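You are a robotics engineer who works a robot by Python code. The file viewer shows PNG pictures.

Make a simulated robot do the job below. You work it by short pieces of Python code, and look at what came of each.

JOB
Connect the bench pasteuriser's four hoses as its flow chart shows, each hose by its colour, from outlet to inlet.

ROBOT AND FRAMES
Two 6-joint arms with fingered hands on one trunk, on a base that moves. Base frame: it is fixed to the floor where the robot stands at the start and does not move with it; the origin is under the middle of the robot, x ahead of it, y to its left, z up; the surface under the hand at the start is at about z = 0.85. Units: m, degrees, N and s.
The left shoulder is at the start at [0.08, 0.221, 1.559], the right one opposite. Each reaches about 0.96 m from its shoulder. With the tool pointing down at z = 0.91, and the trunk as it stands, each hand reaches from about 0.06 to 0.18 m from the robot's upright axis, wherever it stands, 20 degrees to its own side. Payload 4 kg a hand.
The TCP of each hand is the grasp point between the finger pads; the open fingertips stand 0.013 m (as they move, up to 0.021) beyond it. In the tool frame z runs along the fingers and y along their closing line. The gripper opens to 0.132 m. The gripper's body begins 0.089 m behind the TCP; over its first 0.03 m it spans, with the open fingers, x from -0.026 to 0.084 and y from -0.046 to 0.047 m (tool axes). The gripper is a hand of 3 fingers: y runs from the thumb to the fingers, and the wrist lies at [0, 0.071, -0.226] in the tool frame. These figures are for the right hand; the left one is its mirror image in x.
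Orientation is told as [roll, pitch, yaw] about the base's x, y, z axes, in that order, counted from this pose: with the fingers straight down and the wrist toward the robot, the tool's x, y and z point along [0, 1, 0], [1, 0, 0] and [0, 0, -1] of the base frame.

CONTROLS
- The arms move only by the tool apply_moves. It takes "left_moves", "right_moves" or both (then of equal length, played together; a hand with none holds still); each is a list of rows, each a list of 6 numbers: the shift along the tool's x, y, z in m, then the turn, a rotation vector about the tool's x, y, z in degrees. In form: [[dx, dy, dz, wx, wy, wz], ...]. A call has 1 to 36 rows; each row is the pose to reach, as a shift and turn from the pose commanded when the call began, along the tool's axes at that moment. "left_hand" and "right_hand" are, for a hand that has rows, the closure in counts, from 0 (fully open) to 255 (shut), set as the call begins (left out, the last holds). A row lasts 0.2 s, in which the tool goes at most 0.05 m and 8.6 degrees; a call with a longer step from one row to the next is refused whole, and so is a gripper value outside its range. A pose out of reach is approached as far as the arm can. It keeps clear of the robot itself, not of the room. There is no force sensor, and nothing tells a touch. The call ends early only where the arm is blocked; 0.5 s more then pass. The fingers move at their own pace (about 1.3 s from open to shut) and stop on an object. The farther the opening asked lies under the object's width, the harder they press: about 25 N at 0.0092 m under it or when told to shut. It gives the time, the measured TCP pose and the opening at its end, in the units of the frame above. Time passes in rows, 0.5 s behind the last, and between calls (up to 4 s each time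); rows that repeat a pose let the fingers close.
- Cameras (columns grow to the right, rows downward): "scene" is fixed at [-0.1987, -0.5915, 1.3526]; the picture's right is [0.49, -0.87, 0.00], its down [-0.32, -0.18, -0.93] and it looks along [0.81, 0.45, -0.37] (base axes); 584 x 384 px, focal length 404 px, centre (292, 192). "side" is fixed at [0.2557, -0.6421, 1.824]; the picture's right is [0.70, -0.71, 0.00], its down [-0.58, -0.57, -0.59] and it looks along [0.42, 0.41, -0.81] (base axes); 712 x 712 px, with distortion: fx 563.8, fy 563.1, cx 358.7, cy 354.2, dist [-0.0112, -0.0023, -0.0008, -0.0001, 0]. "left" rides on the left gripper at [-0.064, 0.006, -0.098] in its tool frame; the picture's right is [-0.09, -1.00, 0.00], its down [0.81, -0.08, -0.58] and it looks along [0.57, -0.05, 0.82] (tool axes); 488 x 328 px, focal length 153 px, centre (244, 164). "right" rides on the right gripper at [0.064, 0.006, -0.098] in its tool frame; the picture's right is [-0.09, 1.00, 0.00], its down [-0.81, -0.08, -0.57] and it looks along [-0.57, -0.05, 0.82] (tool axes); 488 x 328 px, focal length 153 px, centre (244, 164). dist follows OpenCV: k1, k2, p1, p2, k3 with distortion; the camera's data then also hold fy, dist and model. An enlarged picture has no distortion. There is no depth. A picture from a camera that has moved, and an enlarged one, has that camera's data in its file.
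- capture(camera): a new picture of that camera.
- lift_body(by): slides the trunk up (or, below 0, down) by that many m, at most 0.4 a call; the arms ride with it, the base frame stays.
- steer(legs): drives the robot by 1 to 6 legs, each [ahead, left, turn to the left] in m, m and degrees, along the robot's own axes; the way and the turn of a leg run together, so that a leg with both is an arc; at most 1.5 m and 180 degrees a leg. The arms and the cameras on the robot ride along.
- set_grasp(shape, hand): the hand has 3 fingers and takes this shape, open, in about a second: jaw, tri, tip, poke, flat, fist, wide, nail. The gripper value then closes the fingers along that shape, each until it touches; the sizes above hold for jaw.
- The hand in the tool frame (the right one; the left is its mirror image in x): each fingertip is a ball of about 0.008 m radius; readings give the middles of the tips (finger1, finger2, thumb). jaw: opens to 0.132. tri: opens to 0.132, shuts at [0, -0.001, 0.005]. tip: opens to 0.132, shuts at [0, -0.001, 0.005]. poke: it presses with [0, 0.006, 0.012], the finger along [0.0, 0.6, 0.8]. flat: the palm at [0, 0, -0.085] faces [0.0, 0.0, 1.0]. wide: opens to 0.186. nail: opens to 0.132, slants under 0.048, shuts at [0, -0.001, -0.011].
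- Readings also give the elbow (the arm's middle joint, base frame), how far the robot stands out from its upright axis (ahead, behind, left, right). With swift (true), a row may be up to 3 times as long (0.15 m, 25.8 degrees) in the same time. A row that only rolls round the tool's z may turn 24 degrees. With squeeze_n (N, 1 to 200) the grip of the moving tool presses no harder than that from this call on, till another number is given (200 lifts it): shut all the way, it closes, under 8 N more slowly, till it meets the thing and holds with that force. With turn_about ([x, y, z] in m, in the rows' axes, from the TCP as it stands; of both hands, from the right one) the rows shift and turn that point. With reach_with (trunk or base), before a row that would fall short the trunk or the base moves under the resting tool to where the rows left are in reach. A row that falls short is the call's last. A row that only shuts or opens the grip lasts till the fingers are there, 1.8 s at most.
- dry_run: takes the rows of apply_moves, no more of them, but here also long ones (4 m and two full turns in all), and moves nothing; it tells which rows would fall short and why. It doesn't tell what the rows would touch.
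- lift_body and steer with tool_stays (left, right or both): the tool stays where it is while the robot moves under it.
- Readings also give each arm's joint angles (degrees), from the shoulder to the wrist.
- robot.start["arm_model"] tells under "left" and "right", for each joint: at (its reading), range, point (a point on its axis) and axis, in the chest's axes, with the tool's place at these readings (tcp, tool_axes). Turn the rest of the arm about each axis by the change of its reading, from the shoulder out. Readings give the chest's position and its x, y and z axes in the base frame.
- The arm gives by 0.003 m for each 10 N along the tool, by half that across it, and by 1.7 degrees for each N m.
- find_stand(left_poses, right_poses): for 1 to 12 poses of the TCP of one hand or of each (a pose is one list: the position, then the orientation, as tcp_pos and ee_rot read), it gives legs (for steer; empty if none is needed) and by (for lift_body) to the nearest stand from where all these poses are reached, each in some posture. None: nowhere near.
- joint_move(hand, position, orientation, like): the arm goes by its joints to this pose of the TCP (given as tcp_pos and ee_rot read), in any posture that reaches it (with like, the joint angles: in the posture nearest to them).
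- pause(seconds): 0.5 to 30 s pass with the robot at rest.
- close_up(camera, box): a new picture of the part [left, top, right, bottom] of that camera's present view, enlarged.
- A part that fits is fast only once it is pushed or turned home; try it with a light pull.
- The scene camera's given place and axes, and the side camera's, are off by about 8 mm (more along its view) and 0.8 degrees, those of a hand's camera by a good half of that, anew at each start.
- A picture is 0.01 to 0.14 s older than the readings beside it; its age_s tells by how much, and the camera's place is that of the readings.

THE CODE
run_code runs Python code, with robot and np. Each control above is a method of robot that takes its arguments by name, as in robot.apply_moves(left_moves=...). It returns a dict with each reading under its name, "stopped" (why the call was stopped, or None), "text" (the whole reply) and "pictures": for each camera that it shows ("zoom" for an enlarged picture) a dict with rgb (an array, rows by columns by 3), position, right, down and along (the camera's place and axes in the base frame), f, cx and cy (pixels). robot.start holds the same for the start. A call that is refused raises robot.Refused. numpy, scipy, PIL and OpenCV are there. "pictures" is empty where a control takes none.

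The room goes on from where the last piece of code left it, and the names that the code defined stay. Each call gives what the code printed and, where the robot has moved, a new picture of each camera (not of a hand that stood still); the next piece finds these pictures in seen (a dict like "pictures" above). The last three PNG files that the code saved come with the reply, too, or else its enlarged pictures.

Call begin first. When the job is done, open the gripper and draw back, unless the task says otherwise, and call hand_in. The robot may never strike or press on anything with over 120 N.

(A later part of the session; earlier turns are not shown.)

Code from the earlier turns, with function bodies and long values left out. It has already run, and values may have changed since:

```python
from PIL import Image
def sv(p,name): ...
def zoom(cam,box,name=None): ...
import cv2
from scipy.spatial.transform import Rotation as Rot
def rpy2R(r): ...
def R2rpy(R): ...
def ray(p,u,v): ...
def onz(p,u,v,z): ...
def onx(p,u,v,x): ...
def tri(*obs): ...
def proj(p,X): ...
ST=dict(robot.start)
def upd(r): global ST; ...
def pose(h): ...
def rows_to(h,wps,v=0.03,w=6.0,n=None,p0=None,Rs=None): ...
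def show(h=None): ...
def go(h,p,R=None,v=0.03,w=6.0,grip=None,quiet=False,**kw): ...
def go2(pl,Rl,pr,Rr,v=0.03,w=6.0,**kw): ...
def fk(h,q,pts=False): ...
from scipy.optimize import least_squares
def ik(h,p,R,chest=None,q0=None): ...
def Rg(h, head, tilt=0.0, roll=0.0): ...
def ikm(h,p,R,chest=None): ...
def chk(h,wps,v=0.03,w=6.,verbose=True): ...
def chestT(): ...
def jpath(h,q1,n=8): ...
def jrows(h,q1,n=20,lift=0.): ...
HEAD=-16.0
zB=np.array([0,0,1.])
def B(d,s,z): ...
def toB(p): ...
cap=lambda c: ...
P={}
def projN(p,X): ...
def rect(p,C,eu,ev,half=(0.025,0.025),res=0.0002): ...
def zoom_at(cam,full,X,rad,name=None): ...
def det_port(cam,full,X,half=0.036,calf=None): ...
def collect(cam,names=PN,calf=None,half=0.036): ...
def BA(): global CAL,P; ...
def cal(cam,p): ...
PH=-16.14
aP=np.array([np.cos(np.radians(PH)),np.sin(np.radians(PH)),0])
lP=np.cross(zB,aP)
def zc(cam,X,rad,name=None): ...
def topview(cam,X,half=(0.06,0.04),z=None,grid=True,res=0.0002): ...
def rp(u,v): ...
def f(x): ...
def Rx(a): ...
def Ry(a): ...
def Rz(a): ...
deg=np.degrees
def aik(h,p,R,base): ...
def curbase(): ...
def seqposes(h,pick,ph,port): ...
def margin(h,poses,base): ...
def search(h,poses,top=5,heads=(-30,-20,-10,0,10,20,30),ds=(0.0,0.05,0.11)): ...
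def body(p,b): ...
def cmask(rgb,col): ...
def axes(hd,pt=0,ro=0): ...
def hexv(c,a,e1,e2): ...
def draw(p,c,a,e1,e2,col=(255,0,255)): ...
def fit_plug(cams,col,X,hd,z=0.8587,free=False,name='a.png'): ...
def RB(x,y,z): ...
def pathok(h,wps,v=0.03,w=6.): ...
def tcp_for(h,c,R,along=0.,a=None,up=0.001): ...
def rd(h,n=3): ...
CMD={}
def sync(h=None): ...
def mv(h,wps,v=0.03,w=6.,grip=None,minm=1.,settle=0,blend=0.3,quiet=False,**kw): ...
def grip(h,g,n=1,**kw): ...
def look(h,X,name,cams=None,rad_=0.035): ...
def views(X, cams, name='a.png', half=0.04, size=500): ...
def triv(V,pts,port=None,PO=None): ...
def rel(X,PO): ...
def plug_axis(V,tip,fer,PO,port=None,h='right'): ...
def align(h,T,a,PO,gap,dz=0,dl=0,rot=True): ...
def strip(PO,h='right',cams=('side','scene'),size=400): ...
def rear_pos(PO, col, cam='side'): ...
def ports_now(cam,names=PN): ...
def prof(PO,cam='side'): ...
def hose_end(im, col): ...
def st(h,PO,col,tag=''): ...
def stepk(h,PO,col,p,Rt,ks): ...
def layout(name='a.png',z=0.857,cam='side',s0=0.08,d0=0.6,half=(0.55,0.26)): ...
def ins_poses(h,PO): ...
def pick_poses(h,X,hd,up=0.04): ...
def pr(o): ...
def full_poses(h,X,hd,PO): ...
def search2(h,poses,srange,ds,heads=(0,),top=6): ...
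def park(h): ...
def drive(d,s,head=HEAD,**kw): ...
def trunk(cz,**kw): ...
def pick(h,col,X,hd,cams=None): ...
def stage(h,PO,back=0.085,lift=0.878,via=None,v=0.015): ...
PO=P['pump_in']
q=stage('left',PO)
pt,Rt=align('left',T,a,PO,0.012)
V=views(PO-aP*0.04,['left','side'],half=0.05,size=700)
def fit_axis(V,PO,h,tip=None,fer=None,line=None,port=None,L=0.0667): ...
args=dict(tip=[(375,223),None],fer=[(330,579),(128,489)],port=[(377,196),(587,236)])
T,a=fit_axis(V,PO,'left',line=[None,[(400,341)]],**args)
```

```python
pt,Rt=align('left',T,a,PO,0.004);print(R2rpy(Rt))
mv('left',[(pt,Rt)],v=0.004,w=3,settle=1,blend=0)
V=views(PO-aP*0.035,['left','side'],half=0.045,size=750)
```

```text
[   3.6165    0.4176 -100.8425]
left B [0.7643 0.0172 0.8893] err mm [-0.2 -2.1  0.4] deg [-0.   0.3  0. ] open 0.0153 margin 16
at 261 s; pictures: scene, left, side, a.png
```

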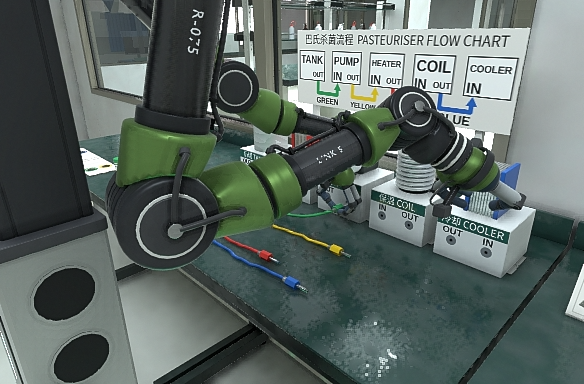

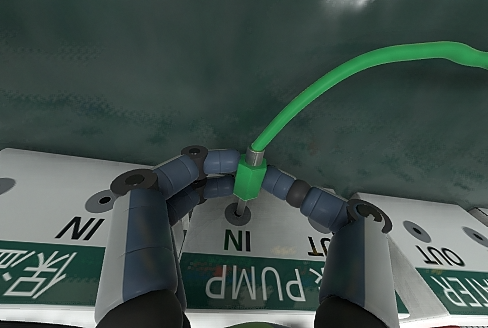

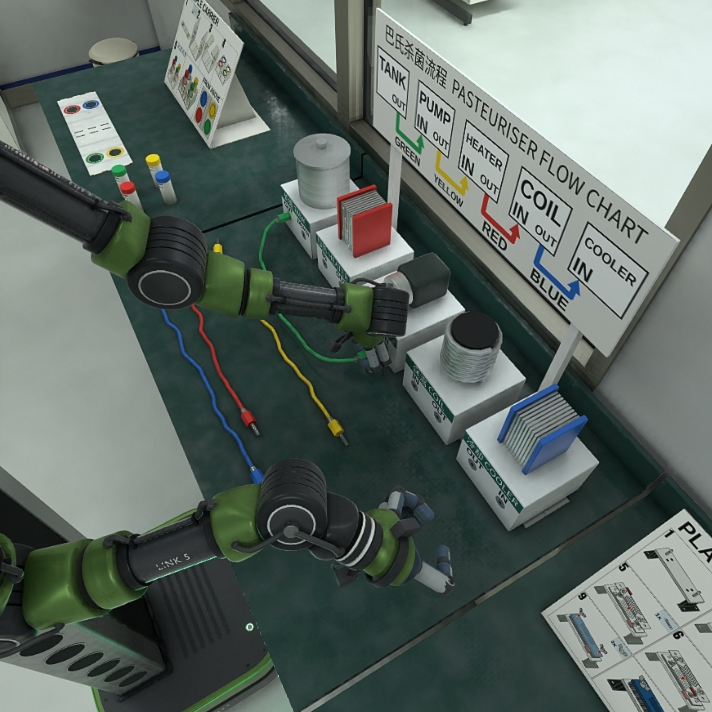

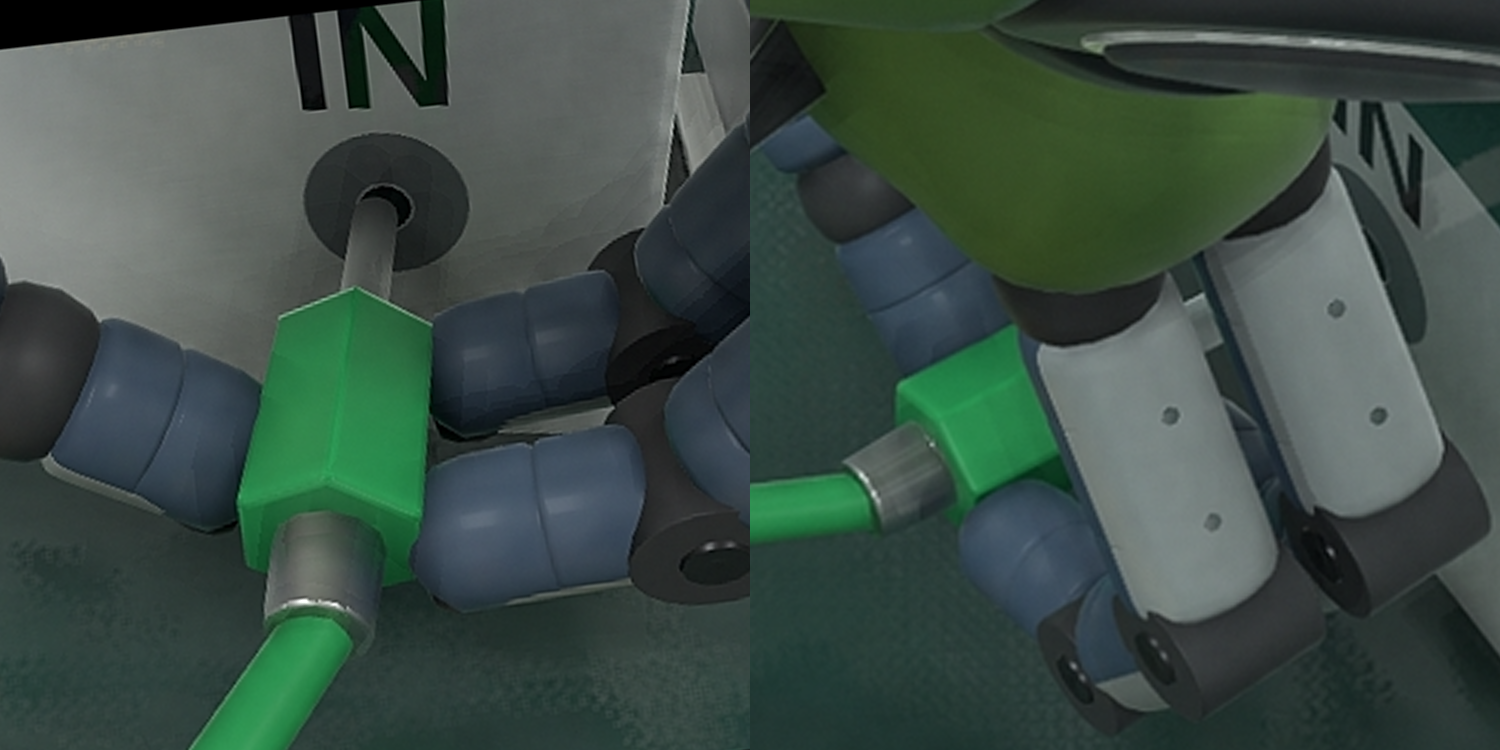

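```python
T,a=fit_axis(V,PO,'left',tip=[(374,217),None],fer=[(318,630),(116,501)],line=[None,[(456,324)]],port=[(386,206),None])
def insert(h,PO,T,a,col,depths=(6,10,14,17),maxlag=0.004):
    pt,Rt=align(h,T,a,PO,0.003)
    mv(h,[(pt,Rt)],v=0.003,w=3,blend=0,quiet=True);base=CMD[h][0]-pose(h)[0]
    for k in depths:
        mv(h,[(pt+aP*(k+3)/1000,Rt)],v=0.0025,blend=0,quiet=True)
        lag=CMD[h][0]-pose(h)[0]-base
        try: he=hose_end(prof(PO),col)
        except Exception: he=None
        print('depth',k,'lag',rel(lag,0*lag).round(1),'hose end',he)
        if lag@aP>maxlag: break
    Image.fromarray(strip(PO,h,size=500)).save('a.png')
insert('left',PO,T,a,'green')
```

```text
tip [-3.7  1.3  0.7] yaw,pitch [0.5 0.8] dL 0.0 res 0.42 tool [ 0.0445  0.0017 -0.0093] [0.9955 0.0847 0.0434]
depth 6 lag [-1.5 -0.7 -0.1] hose end (np.float64(-59.3), np.float64(-1.3))
depth 10 lag [-0.6 -0.8 -0.2] hose end (np.float64(-56.4), np.float64(-1.0))
Traceback (most recent call last):
  File "code66", line 14, in <module>
    insert('left',PO,T,a,'green')
    ~~~~~~^^^^^^^^^^^^^^^^^^^^^^^
  File "code66", line 7, in insert
    mv(h,[(pt+aP*(k+3)/1000,Rt)],v=0.0025,blend=0,quiet=True)
    ~~^^^^^^^^^^^^^^^^^^^^^^^^^^^^^^^^^^^^^^^^^^^^^^^^^^^^^^^
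  File "code25", line 12, in mv
    m_=pathok(h,wps,v,w);assert m_>minm,('margin',m_)
                                ^^^^^^^
AssertionError: ('margin', -99)
at 265 s; pictures: scene, left, side, 825_zoom.png, 828_zoom.png
```

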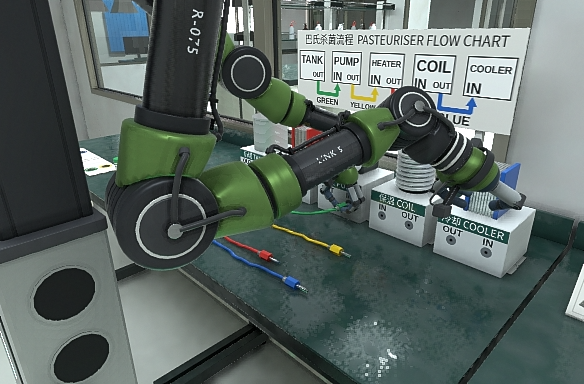

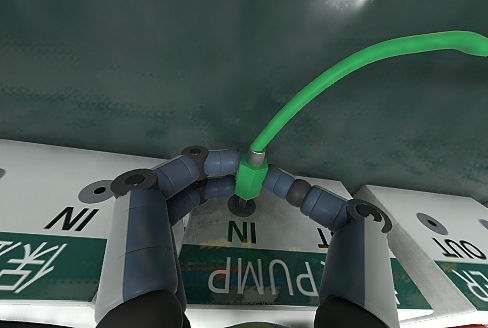

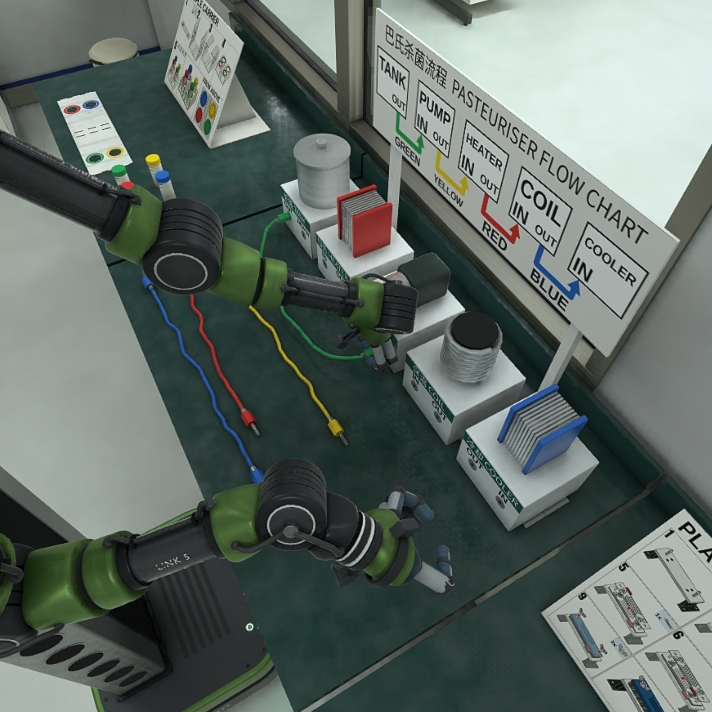

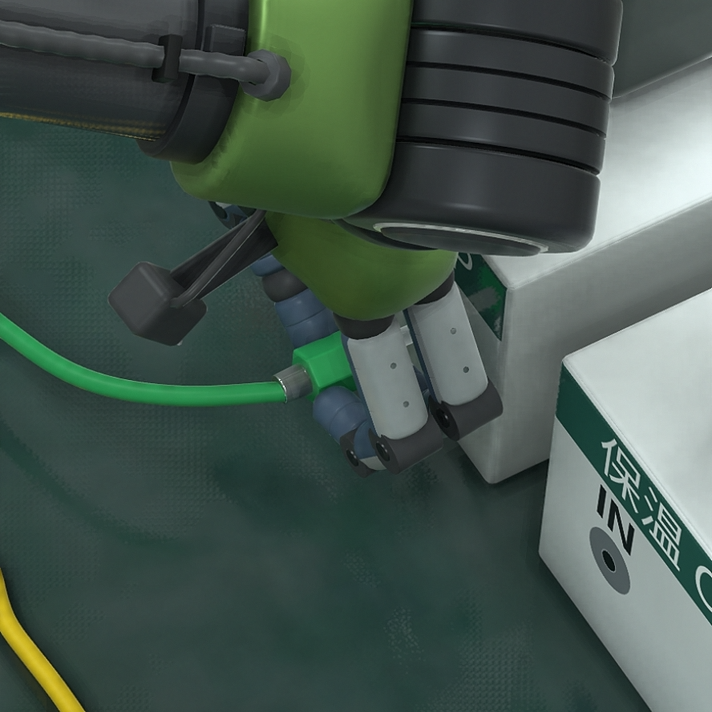

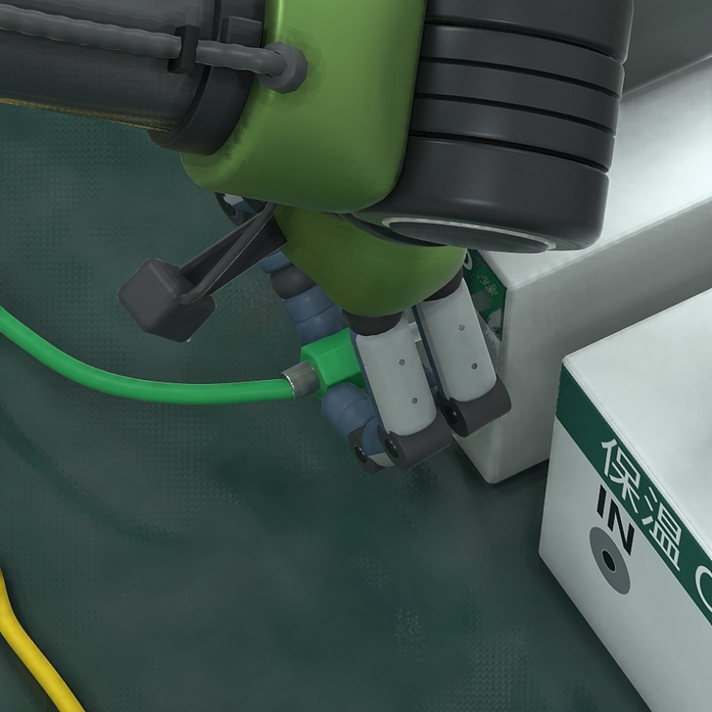

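```python
b=curbase();p,Rt=CMD['left'];print(ST['left_joint angles'])
for cz in(1.51,1.49,1.47): print(cz,[round(aik('left',pp,RR,b[:3]+(cz,))[1]) for pp,RR in [(p,Rt),(p+aP*0.01,Rt)]+ins_poses('left',PO)[2:]])
keep=CMD['left'];trunk(1.49,tool_stays='left');print(rel(pose('left')[0],keep[0]));CMD['left']=keep
im=st('left',PO,'green')
ims=stepk('left',PO,'green',p,Rt,[2.5,5,6.5])
Image.fromarray(strip(PO,'left',size=500)).save('a.png')
```

```text
[-24.0, 40.2, 0.0, 27.3, -36.1, -88.0, -52.9]
1.51 [20, 15, 27, 13]
1.49 [16, 18, 24, 10]
1.47 [13, 14, 21, 8]
chest z 1.4887
[ 0.7338 -0.8416  0.0321]
 hose end (np.float64(-56.0), np.float64(-1.0)) lag [-0.7  0.8 -0. ] open 0.0144
2.5 hose end (np.float64(-55.3), np.float64(-0.2)) lag [2.1 1.1 1. ] open 0.0145
5 hose end (np.float64(-54.0), np.float64(0.0)) lag [3.1 2.1 0.9] open 0.0145
6.5 hose end (np.float64(-50.9), np.float64(0.1)) lag [1.7 0.5 0.6] open 0.0145
at 269 s; pictures: scene, right, left, side, a.png
```

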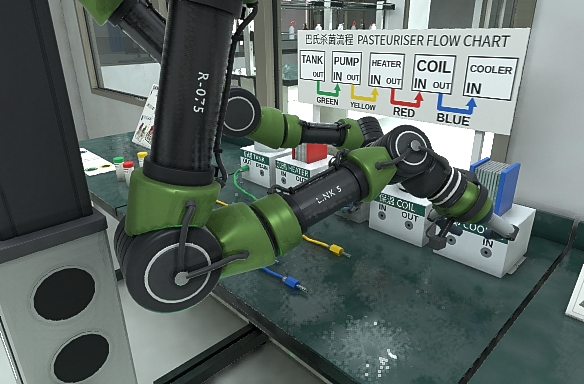

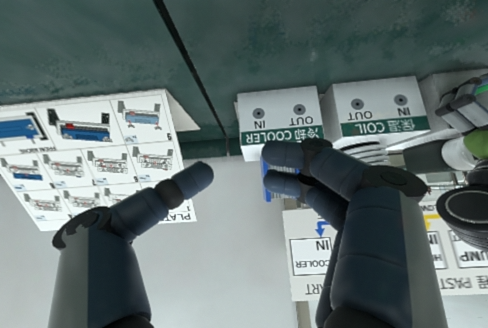

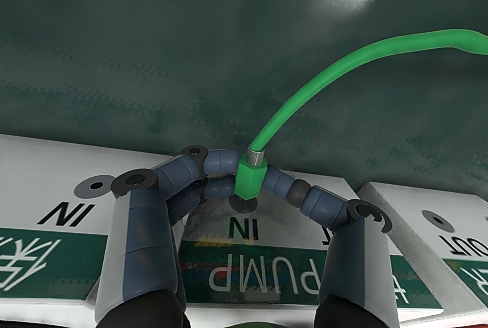

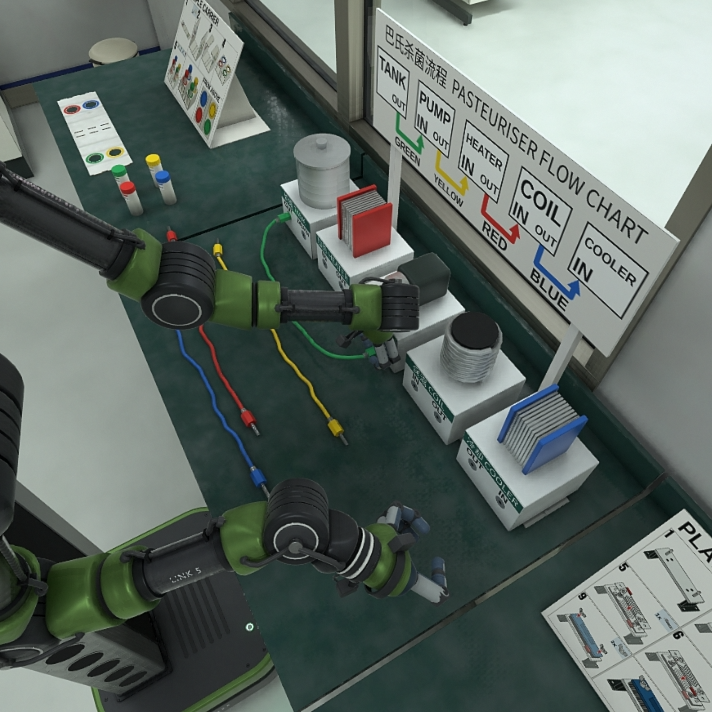

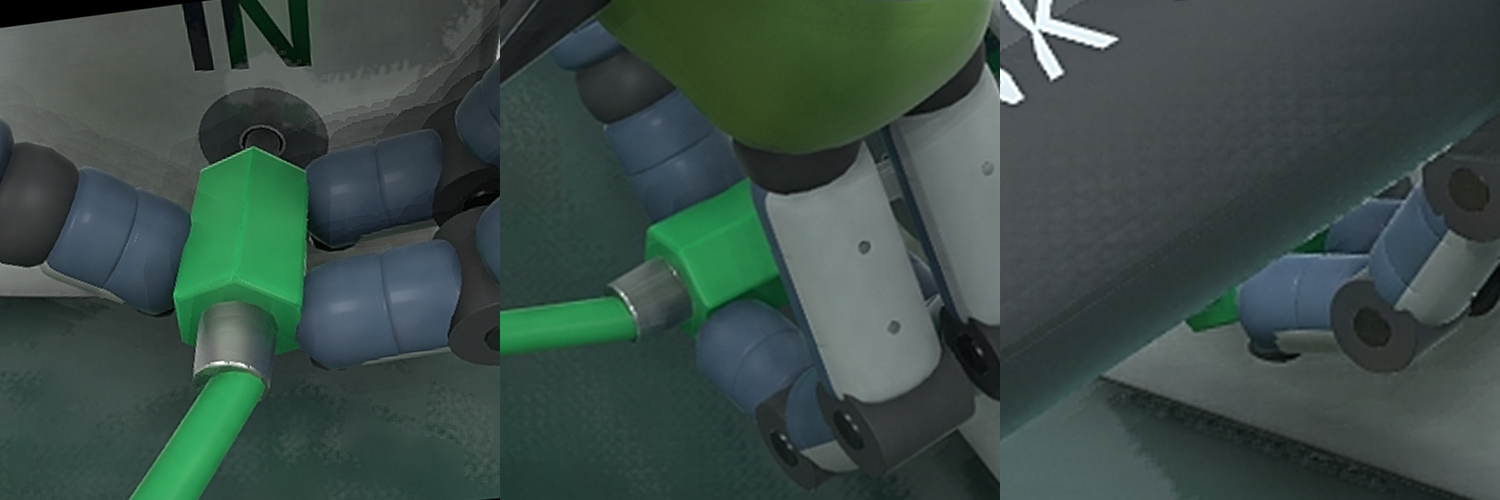

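```python
def seat(h,PO,col,off,he=None,tilt=14,maxlag=6.5,meas=None,dl=0.,dz=0.):
    meas=meas or (lambda: hose_end(prof(PO),col))
    p,Rt=CMD[h];lag=(p-pose(h)[0])@aP
    if lag>0.001: mv(h,[(p-aP*lag,Rt)],v=0.003,blend=0,quiet=True)
    grip(h,203,1,squeeze_n=20)
    if he is None: he=meas()[0]
    th=he+23.3+off;Rb=Rg(h,PH,tilt);pb=PO+aP*th/1000+lP*dl+zB*dz-Rb@np.array([0,0,-0.012])
    mv(h,[(pb,Rb)],v=0.004,w=3,settle=1,blend=0.5,quiet=True)
    mv(h,[(pb,Rb)],v=0.004,w=3,settle=0,blend=0)
    grip(h,255,3)
    he0=meas()[0];print('regripped, hose end',he,he0,'thumb',th)
    k=0;room=-20.3-th
    while True:
        k+=2 if k<room-2 else 1
        mv(h,[(pb+aP*k/1000,Rb)],v=0.002,settle=1,blend=0,quiet=True,minm=-3)
        e=meas();adv=e[0]-he0;lag=k-adv
        print(k,'hose end',float(e[0]),float(e[1]),'lag %.1f'%lag,'arm',rel(CMD[h][0],pose(h)[0]).round(1),ST[h+'_opening'])
        if lag>maxlag or (k>room+3) or (e[0]>-37.8 and lag>4.5): break
    Image.fromarray(strip(PO,h,size=500)).save('a.png')
    return e[0]
he=seat('left',PO,'green',-4)
```

```text
grip 203 0.0272 [[-0.0116, 0.0215, -0.0106], [0.012, 0.0207, -0.0107], [0.0004, -0.0233, -0.0124]]
left B [0.783  0.0177 0.8884] err mm [ 1.1 -0.4 -0.4] deg [ 0.   0.1 -0.1] open 0.027 margin 22
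grip 255 0.0151 [[-0.0122, 0.0114, -0.0117], [0.0119, 0.0119, -0.0121], [0.0, -0.0175, -0.0129]]
regripped, hose end -52.1 -51.7 thumb -32.8
2 hose end -51.8 -1.6 lag 2.1 arm [1.5 0.2 1.1] 0.0151
4 hose end -70.0 -8.5 lag 22.3 arm [1.4 0.9 0.7] 0.0151
at 276 s; pictures: scene, left, side, a.png
```

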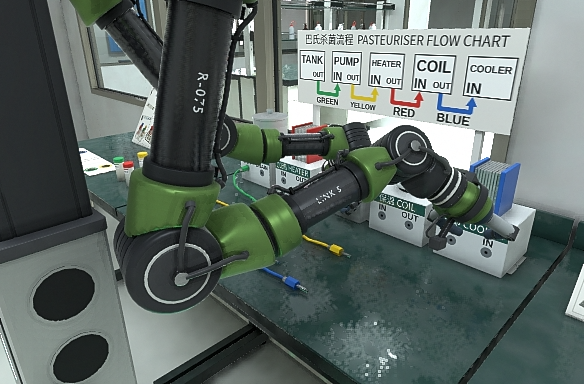

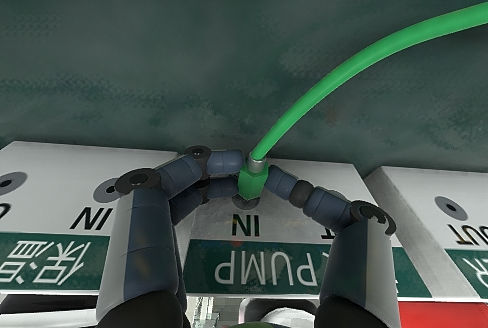

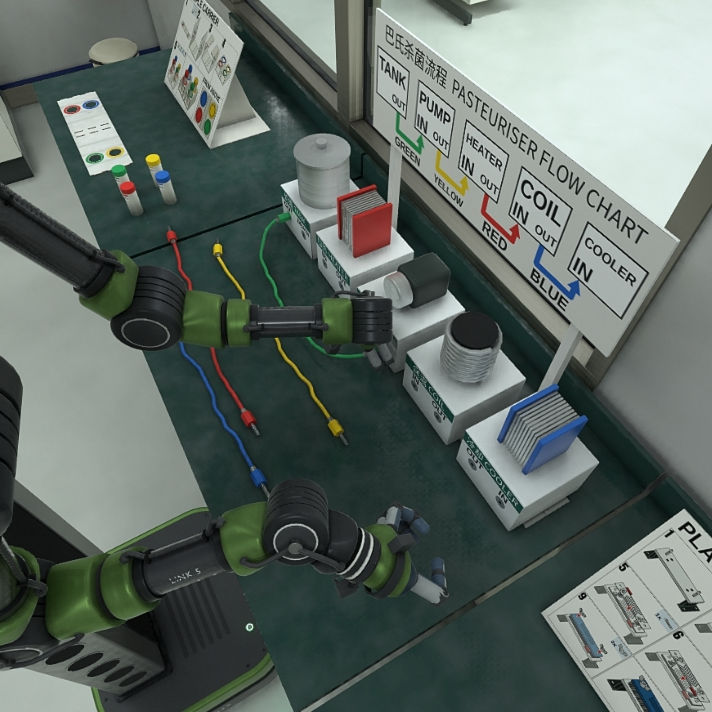

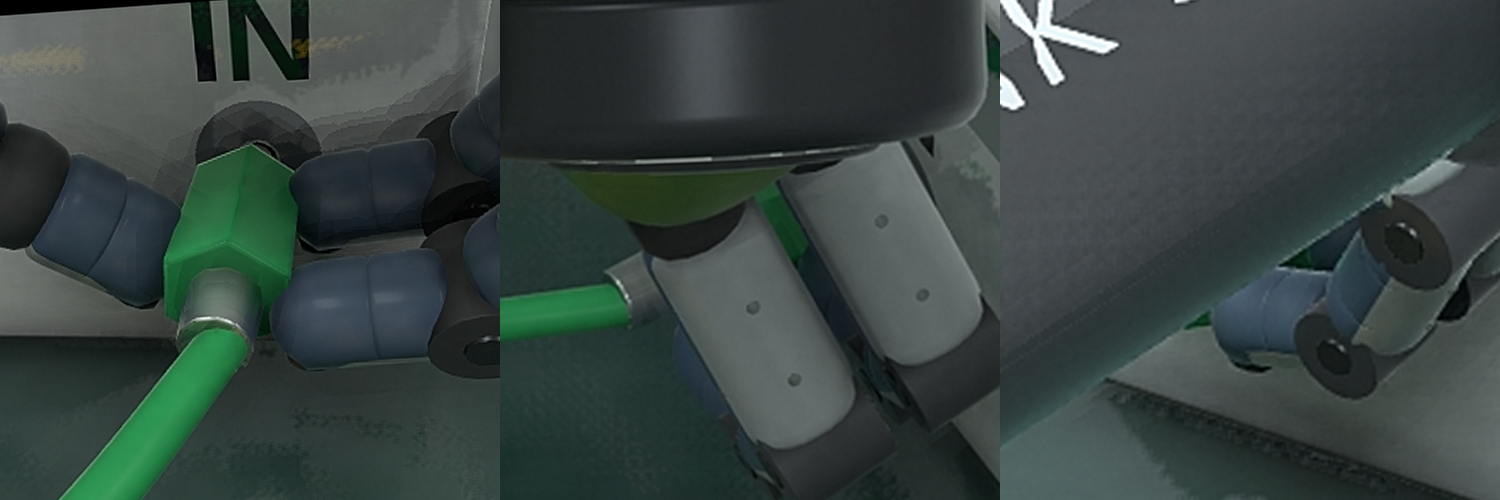

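```python
def hose_end(im,col):
    m=cmask(im,col);n,lab,stt,ce=cv2.connectedComponentsWithStats(m)
    c=[i for i in range(1,n) if stt[i,4]>2500 and stt[i,0]<230]
    best=None
    for i in c:
        cols=(lab==i).sum(0);x=np.where(cols>=12)[0].max();rows=np.where(lab[:,max(x-20,0)]==i)[0]
        if len(rows) and len(rows)<120 and abs(rows.mean()-180)<70: best=(round(x*0.1-80+0.1,1),round((rows.mean()-180)*0.1,1))
    return best
print(hose_end(prof(PO),'green'),hose_end(prof(P['tank_out']),'green'))
def axis_views(PO,cams,half=0.035,size=600,name='a.png'):
    V=views(PO-aP*0.028,cams,half=half,size=size,name=None);ims=[]
    for v in V:
        im=v['rgb'].copy()
        for k in (0,37,47,57,67):
            u=projN(v,PO-aP*k/1000);cv2.circle(im,(int(u[0]),int(u[1])),2,(255,0,255),-1)
        ims.append(im)
    Image.fromarray(np.hstack(ims)).save(name);return V
V=axis_views(PO,['left','side'],size=700)
```

```text
(np.float64(-50.8), np.float64(-2.0)) (np.float64(-37.0), np.float64(0.4))
at 276 s; pictures: a.png
```

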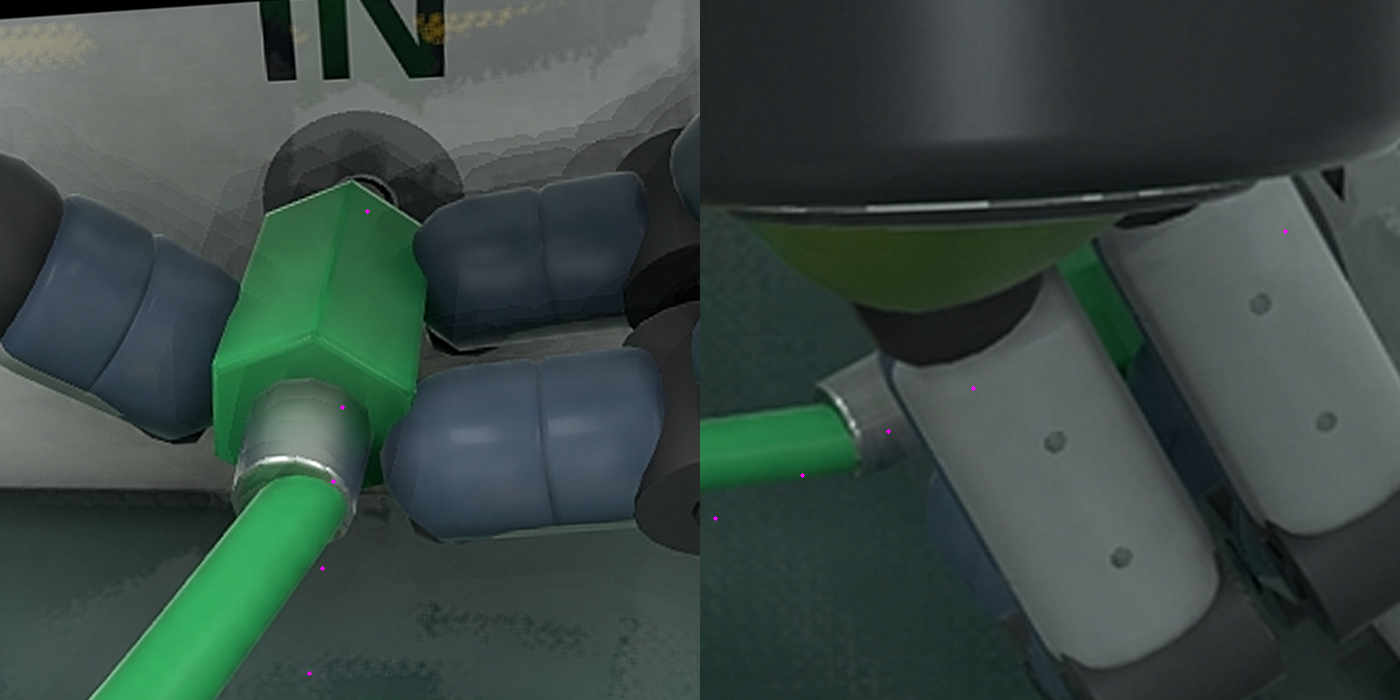

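```python
def straighten(h,PO,F,gain=1.0):
    piv=PO+aP*0.005;a=piv-F;a/=np.linalg.norm(a);ax=np.cross(a,aP);dR=Rot.from_rotvec(ax*gain).as_matrix();p,Rt=CMD[h]
    print('straighten by',toB(deg(ax*gain)).round(1))
    mv(h,[(piv+dR@(p-piv),dR@Rt)],v=0.002,w=1.5,blend=0,quiet=True)
def push(h,PO,col,room,maxlag=6.5,meas=None):
    meas=meas or (lambda: hose_end(prof(PO),col))
    pb,Rb=CMD[h];he0=meas()[0];k=0;lag0=(pb-pose(h)[0])@aP*1000;print('start',he0,'lag0 %.1f'%lag0)
    while True:
        k+=1.5
        mv(h,[(pb+aP*k/1000,Rb)],v=0.002,settle=1,blend=0,quiet=True,minm=-3)
        e=meas();adv=e[0]-he0;lag=k-adv+max(0,lag0)
        print(k,'hose end',float(e[0]),float(e[1]),'lag %.1f'%lag,'arm',rel(CMD[h][0],pose(h)[0]).round(1),ST[h+'_opening'])
        if lag>maxlag or (k>room+3) or (e[0]>-37.8 and lag>4.5): break
    return e[0]
F,e=triv(V,[(292,503),(146,432)],[(363,200),None],PO);print(rel(F,PO),e*1000)
p,Rt=CMD['left'];mv('left',[(p-aP*0.002,Rt)],v=0.002,blend=0,quiet=True)
straighten('left',PO,F)
he=push('left',PO,'green',9)
V=axis_views(PO,['left','side'],size=600)
```

```text
[-50.1271   2.9379  -1.0688] [0.0768 0.0768]
straighten by [0.  1.1 3. ]
start -49.8 lag0 -0.7
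1.5 hose end -49.6 -0.5 lag 1.3 arm [ 0.5 -0.4  1. ] 0.0141
3.0 hose end -49.1 -0.6 lag 2.3 arm [1.9 0.5 0.1] 0.0141
4.5 hose end -48.7 -0.5 lag 3.4 arm [3.1 0.5 0. ] 0.0141
6.0 hose end -48.0 -0.4 lag 4.2 arm [ 4.   0.4 -0.4] 0.0141
7.5 hose end -46.9 -0.4 lag 4.6 arm [ 3.7 -0.1  0.9] 0.0142
9.0 hose end -44.2 -0.4 lag 3.4 arm [ 2.5  1.7 -0.2] 0.0142
10.5 hose end -43.6 -0.4 lag 4.3 arm [3.6 1.6 0.9] 0.0147
12.0 hose end -42.5 -0.4 lag 4.7 arm [ 4.4 -0.2  2.1] 0.0147
13.5 hose end -40.4 -0.2 lag 4.1 arm [3.2 0.7 0.3] 0.0147
at 283 s; pictures: scene, left, side, a.png
```

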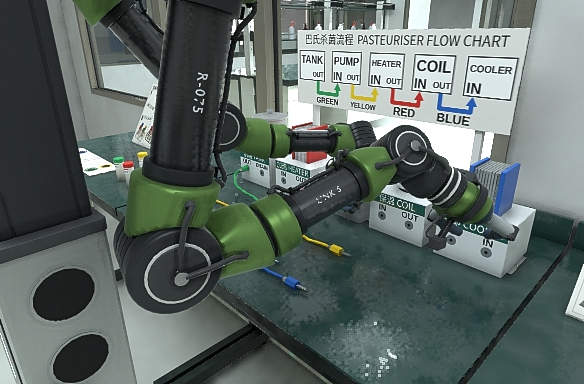

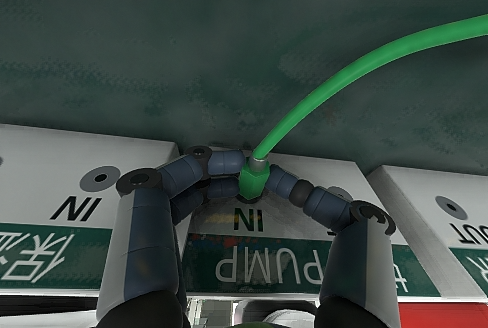

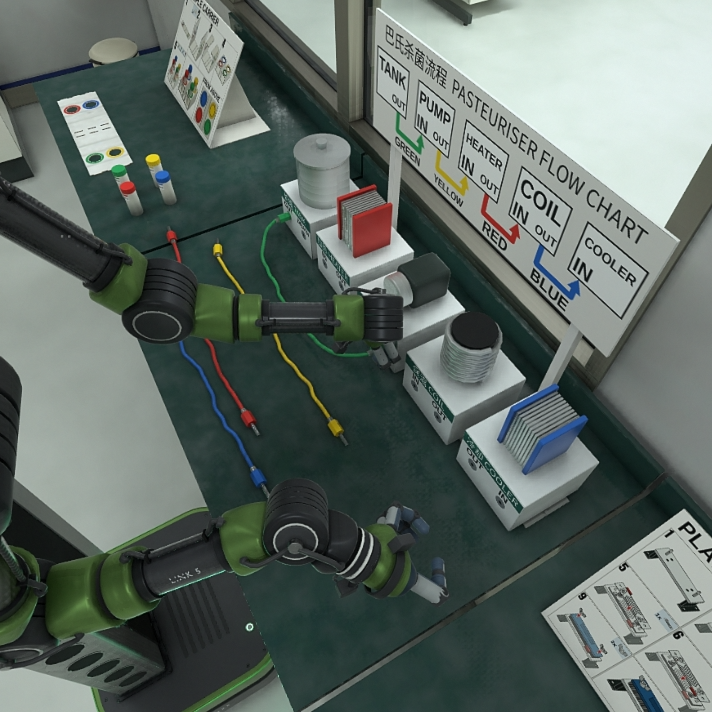

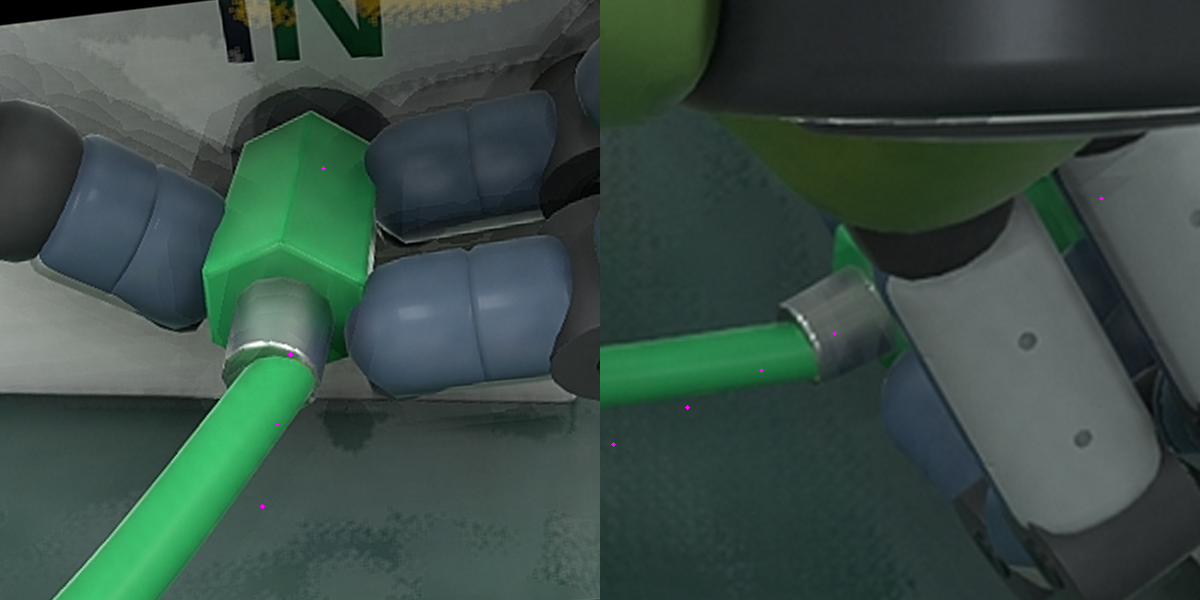

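```python
def regrip(h,PO,col,off,tilt=14,meas=None,he=None,yaw=0.):
    meas=meas or (lambda: hose_end(prof(PO),col))
    p,Rt=CMD[h];lag=(p-pose(h)[0])@aP
    if lag>0.001: mv(h,[(p-aP*lag,Rt)],v=0.003,blend=0,quiet=True,minm=-3)
    if he is None: he=meas()[0]
    grip(h,203,1,squeeze_n=20)
    th=he+23.0+off;Rb=Rg(h,PH+yaw,tilt);pb=PO+aP*th/1000-Rb@np.array([0,0,-0.012])
    mv(h,[(pb,Rb)],v=0.004,w=3,settle=1,blend=0.5,quiet=True)
    mv(h,[(pb,Rb)],v=0.004,w=3,settle=0,blend=0)
    grip(h,255,3);print('he',he,'now',meas())
    return -20.3-th
room=regrip('left',PO,'green',-8.5)
he=push('left',PO,'green',room)
V=axis_views(PO,['left','side'],size=600)
```

```text
grip 203 0.0289 [[-0.0121, 0.0209, -0.0114], [0.0121, 0.0244, -0.0109], [0.0001, -0.0228, -0.0116]]
left B [0.7886 0.019  0.8889] err mm [-0.3  0.9  0.1] deg [-0.1  0.  -0.2] open 0.0269 margin 22
grip 255 0.0125 [[-0.0121, 0.0121, -0.0117], [0.0126, 0.0137, -0.0107], [0.0001, -0.0156, -0.0127]]
he -40.3 now (np.float64(-40.0), np.float64(0.4))
start -40.1 lag0 0.5
1.5 hose end -40.1 0.4 lag 2.0 arm [ 1.9 -0.5 -0.2] 0.0124
3.0 hose end -40.4 0.6 lag 3.8 arm [ 3.3 -0.3  0.2] 0.0124
4.5 hose end -40.1 0.8 lag 5.0 arm [ 4.1 -0.6  0.9] 0.0124
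6.0 hose end -38.3 0.8 lag 4.7 arm [ 4.5 -0.6  1.4] 0.0124
7.5 hose end -36.8 0.6 lag 4.7 arm [ 4.  -0.2  0.2] 0.0124
at 291 s; pictures: scene, left, side, a.png
```

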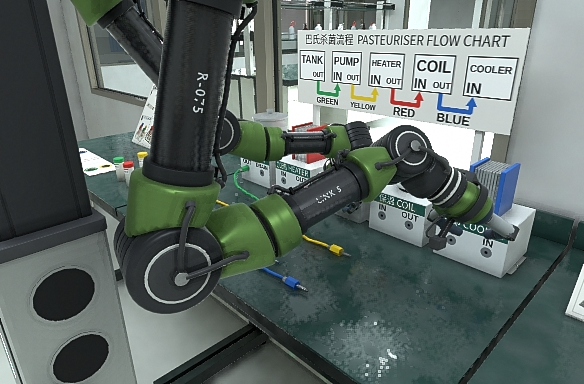

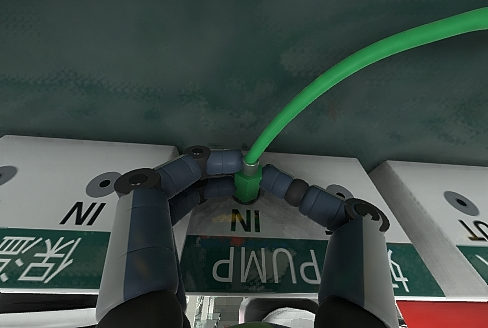

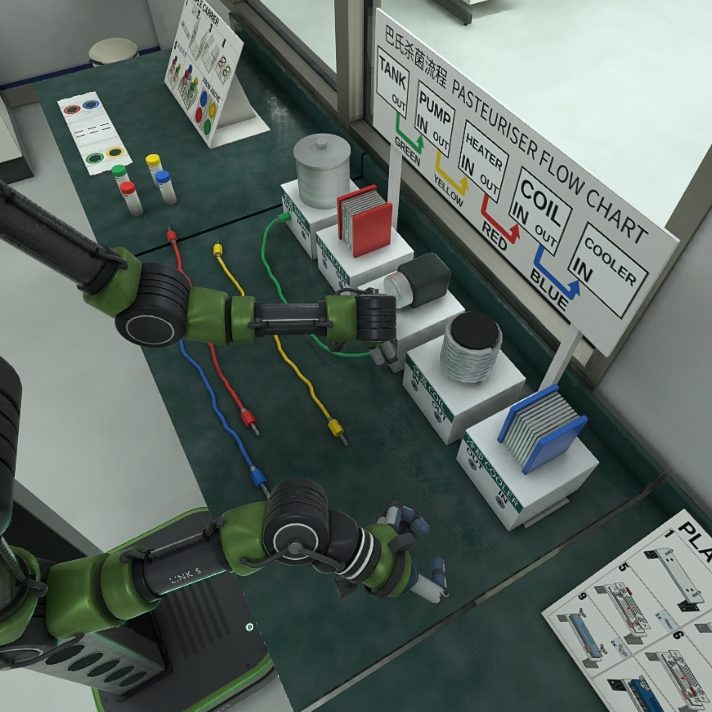

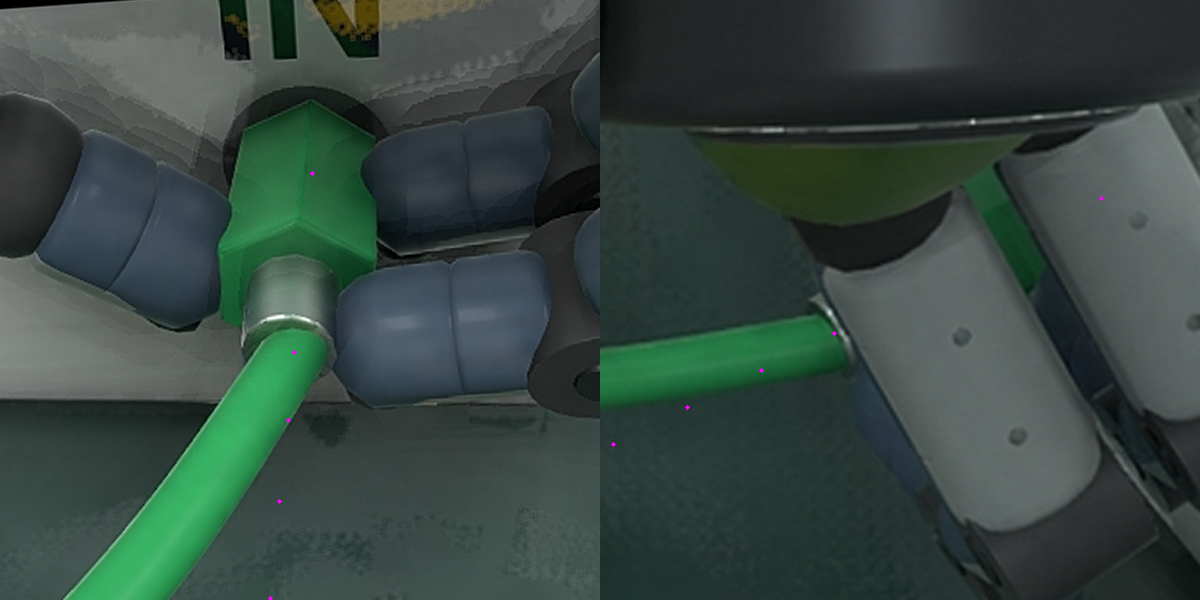

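```python
def finish(h,PO,col,meas=None,extra=1.5,cams=('side','scene')):
    meas=meas or (lambda: hose_end(prof(PO),col))
    p,Rt=CMD[h];lag=(p-pose(h)[0])@aP*1000
    for k in (extra,-lag,-lag-1.2,-lag+2,-lag):
        mv(h,[(p+aP*k/1000,Rt)],v=0.003,settle=1,blend=0,quiet=True,minm=-3)
        print('%.1f'%k,meas(),rel(CMD[h][0],pose(h)[0]).round(1))
    grip(h,198,2)
    p,Rt=CMD[h]
    mv(h,[(p-aP*0.008+zB*0.02,Rt),(p-aP*0.06+zB*0.06,Rt)],v=0.012,settle=1)
    print('free',meas())
    Image.fromarray(strip(PO,h,cams,size=500)).save('a.png')
finish('left',PO,'green')
```

```text
1.5 (np.float64(-36.7), np.float64(0.4)) [ 5.3 -0.3  0.1]
-4.0 (np.float64(-36.6), np.float64(0.5)) [ 0.2 -0.4 -0. ]
-5.2 (np.float64(-36.6), np.float64(0.2)) [-1.3 -0.8  0.1]
-2.0 (np.float64(-36.7), np.float64(0.2)) [ 1.8 -0.8  0.1]
-4.0 (np.float64(-36.7), np.float64(0.1)) [-0.2 -0.8 -0. ]
grip 198 0.0306 [[-0.012, 0.0228, -0.011], [0.012, 0.0232, -0.011], [0.0006, -0.0244, -0.012]]
left B [0.7322 0.0206 0.9493] err mm [-0.3  2.4  0.5] deg [ 0.1 -0.  -0.3] open 0.0306 margin 10
free None
at 298 s; pictures: scene, left, side, a.png
```

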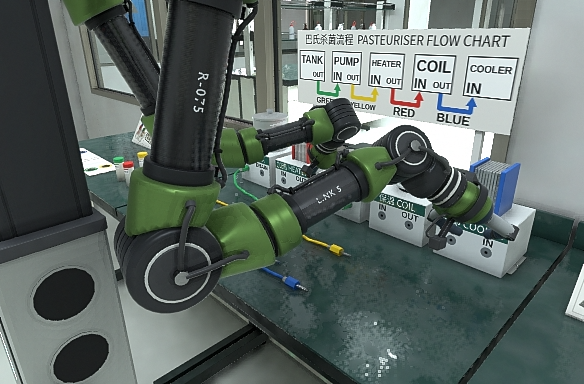

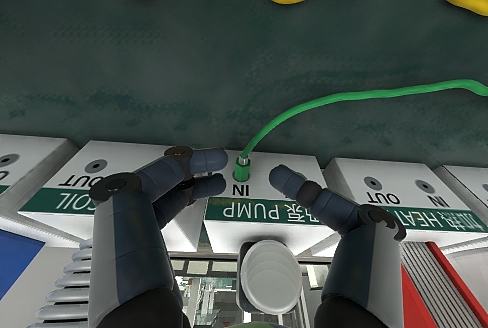

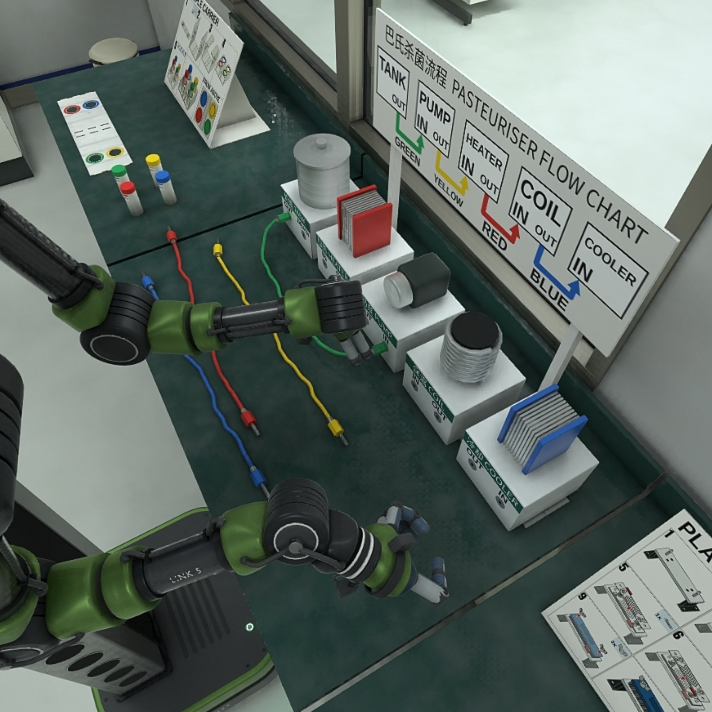

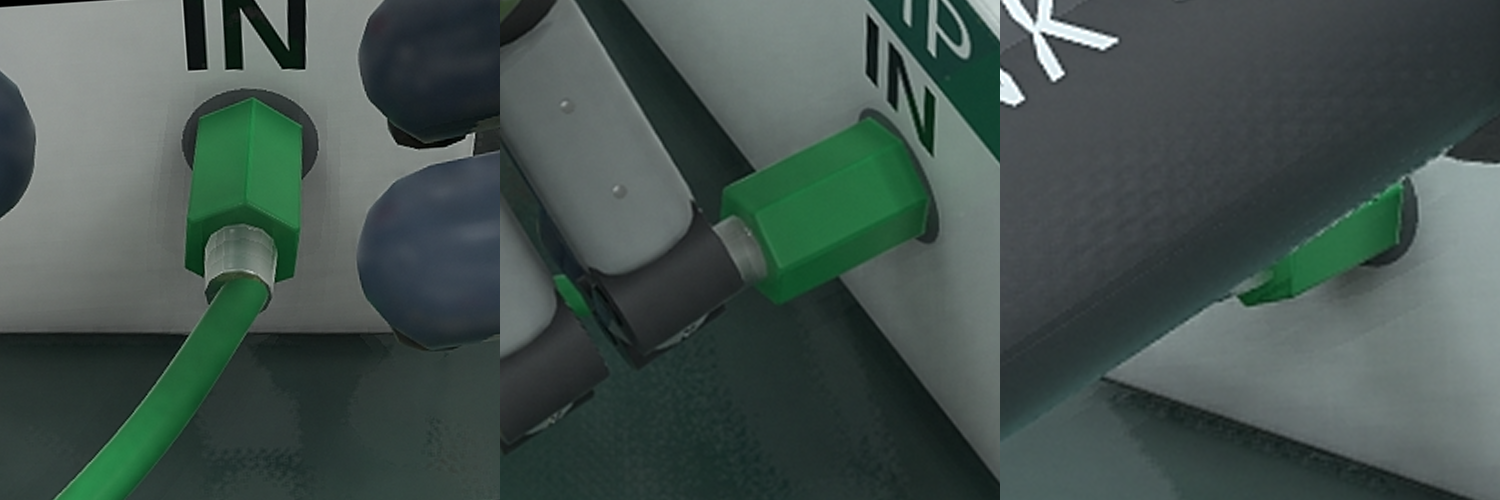

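```python
trunk(1.52)
Xy=B(0.644,-0.079,0.859)
mv('left',[(B(0.66,-0.03,0.96),Rg('left',HEAD-45,5)),(Xy+zB*0.07,Rg('left',-104,0))],settle=1,grip=170)
layout('c.png')
Xy,hy=fit_plug(['left'],'yellow',Xy,-104)
b=curbase();print(margin('left',full_poses('left',Xy,hy,P['pump_out']),b),[margin('left',ins_poses('left',P['pump_out']),b[:3]+(cz,)) for cz in(1.52,1.5,1.48)])
print(hose_end(prof(P['pump_in']),'green'))
```

```text
chest z 1.5174
left B [ 0.6437 -0.079   0.9296] err mm [-0.3 -0.   0.6] deg [-0.1 -0.3  0.4] open 0.0442 margin 11
yellow B [ 0.6432 -0.0782  0.8587] head,pitch,roll [-104.1457   -0.0024   -0.1761] rms mm 0.21
15.293289675381203 [np.float64(18.402859540293605), np.float64(15.979954557062257), np.float64(13.608895127364121)]
(np.float64(-36.9), np.float64(-0.1))
at 303 s; pictures: scene, right, left, side, c.png, a.png
```

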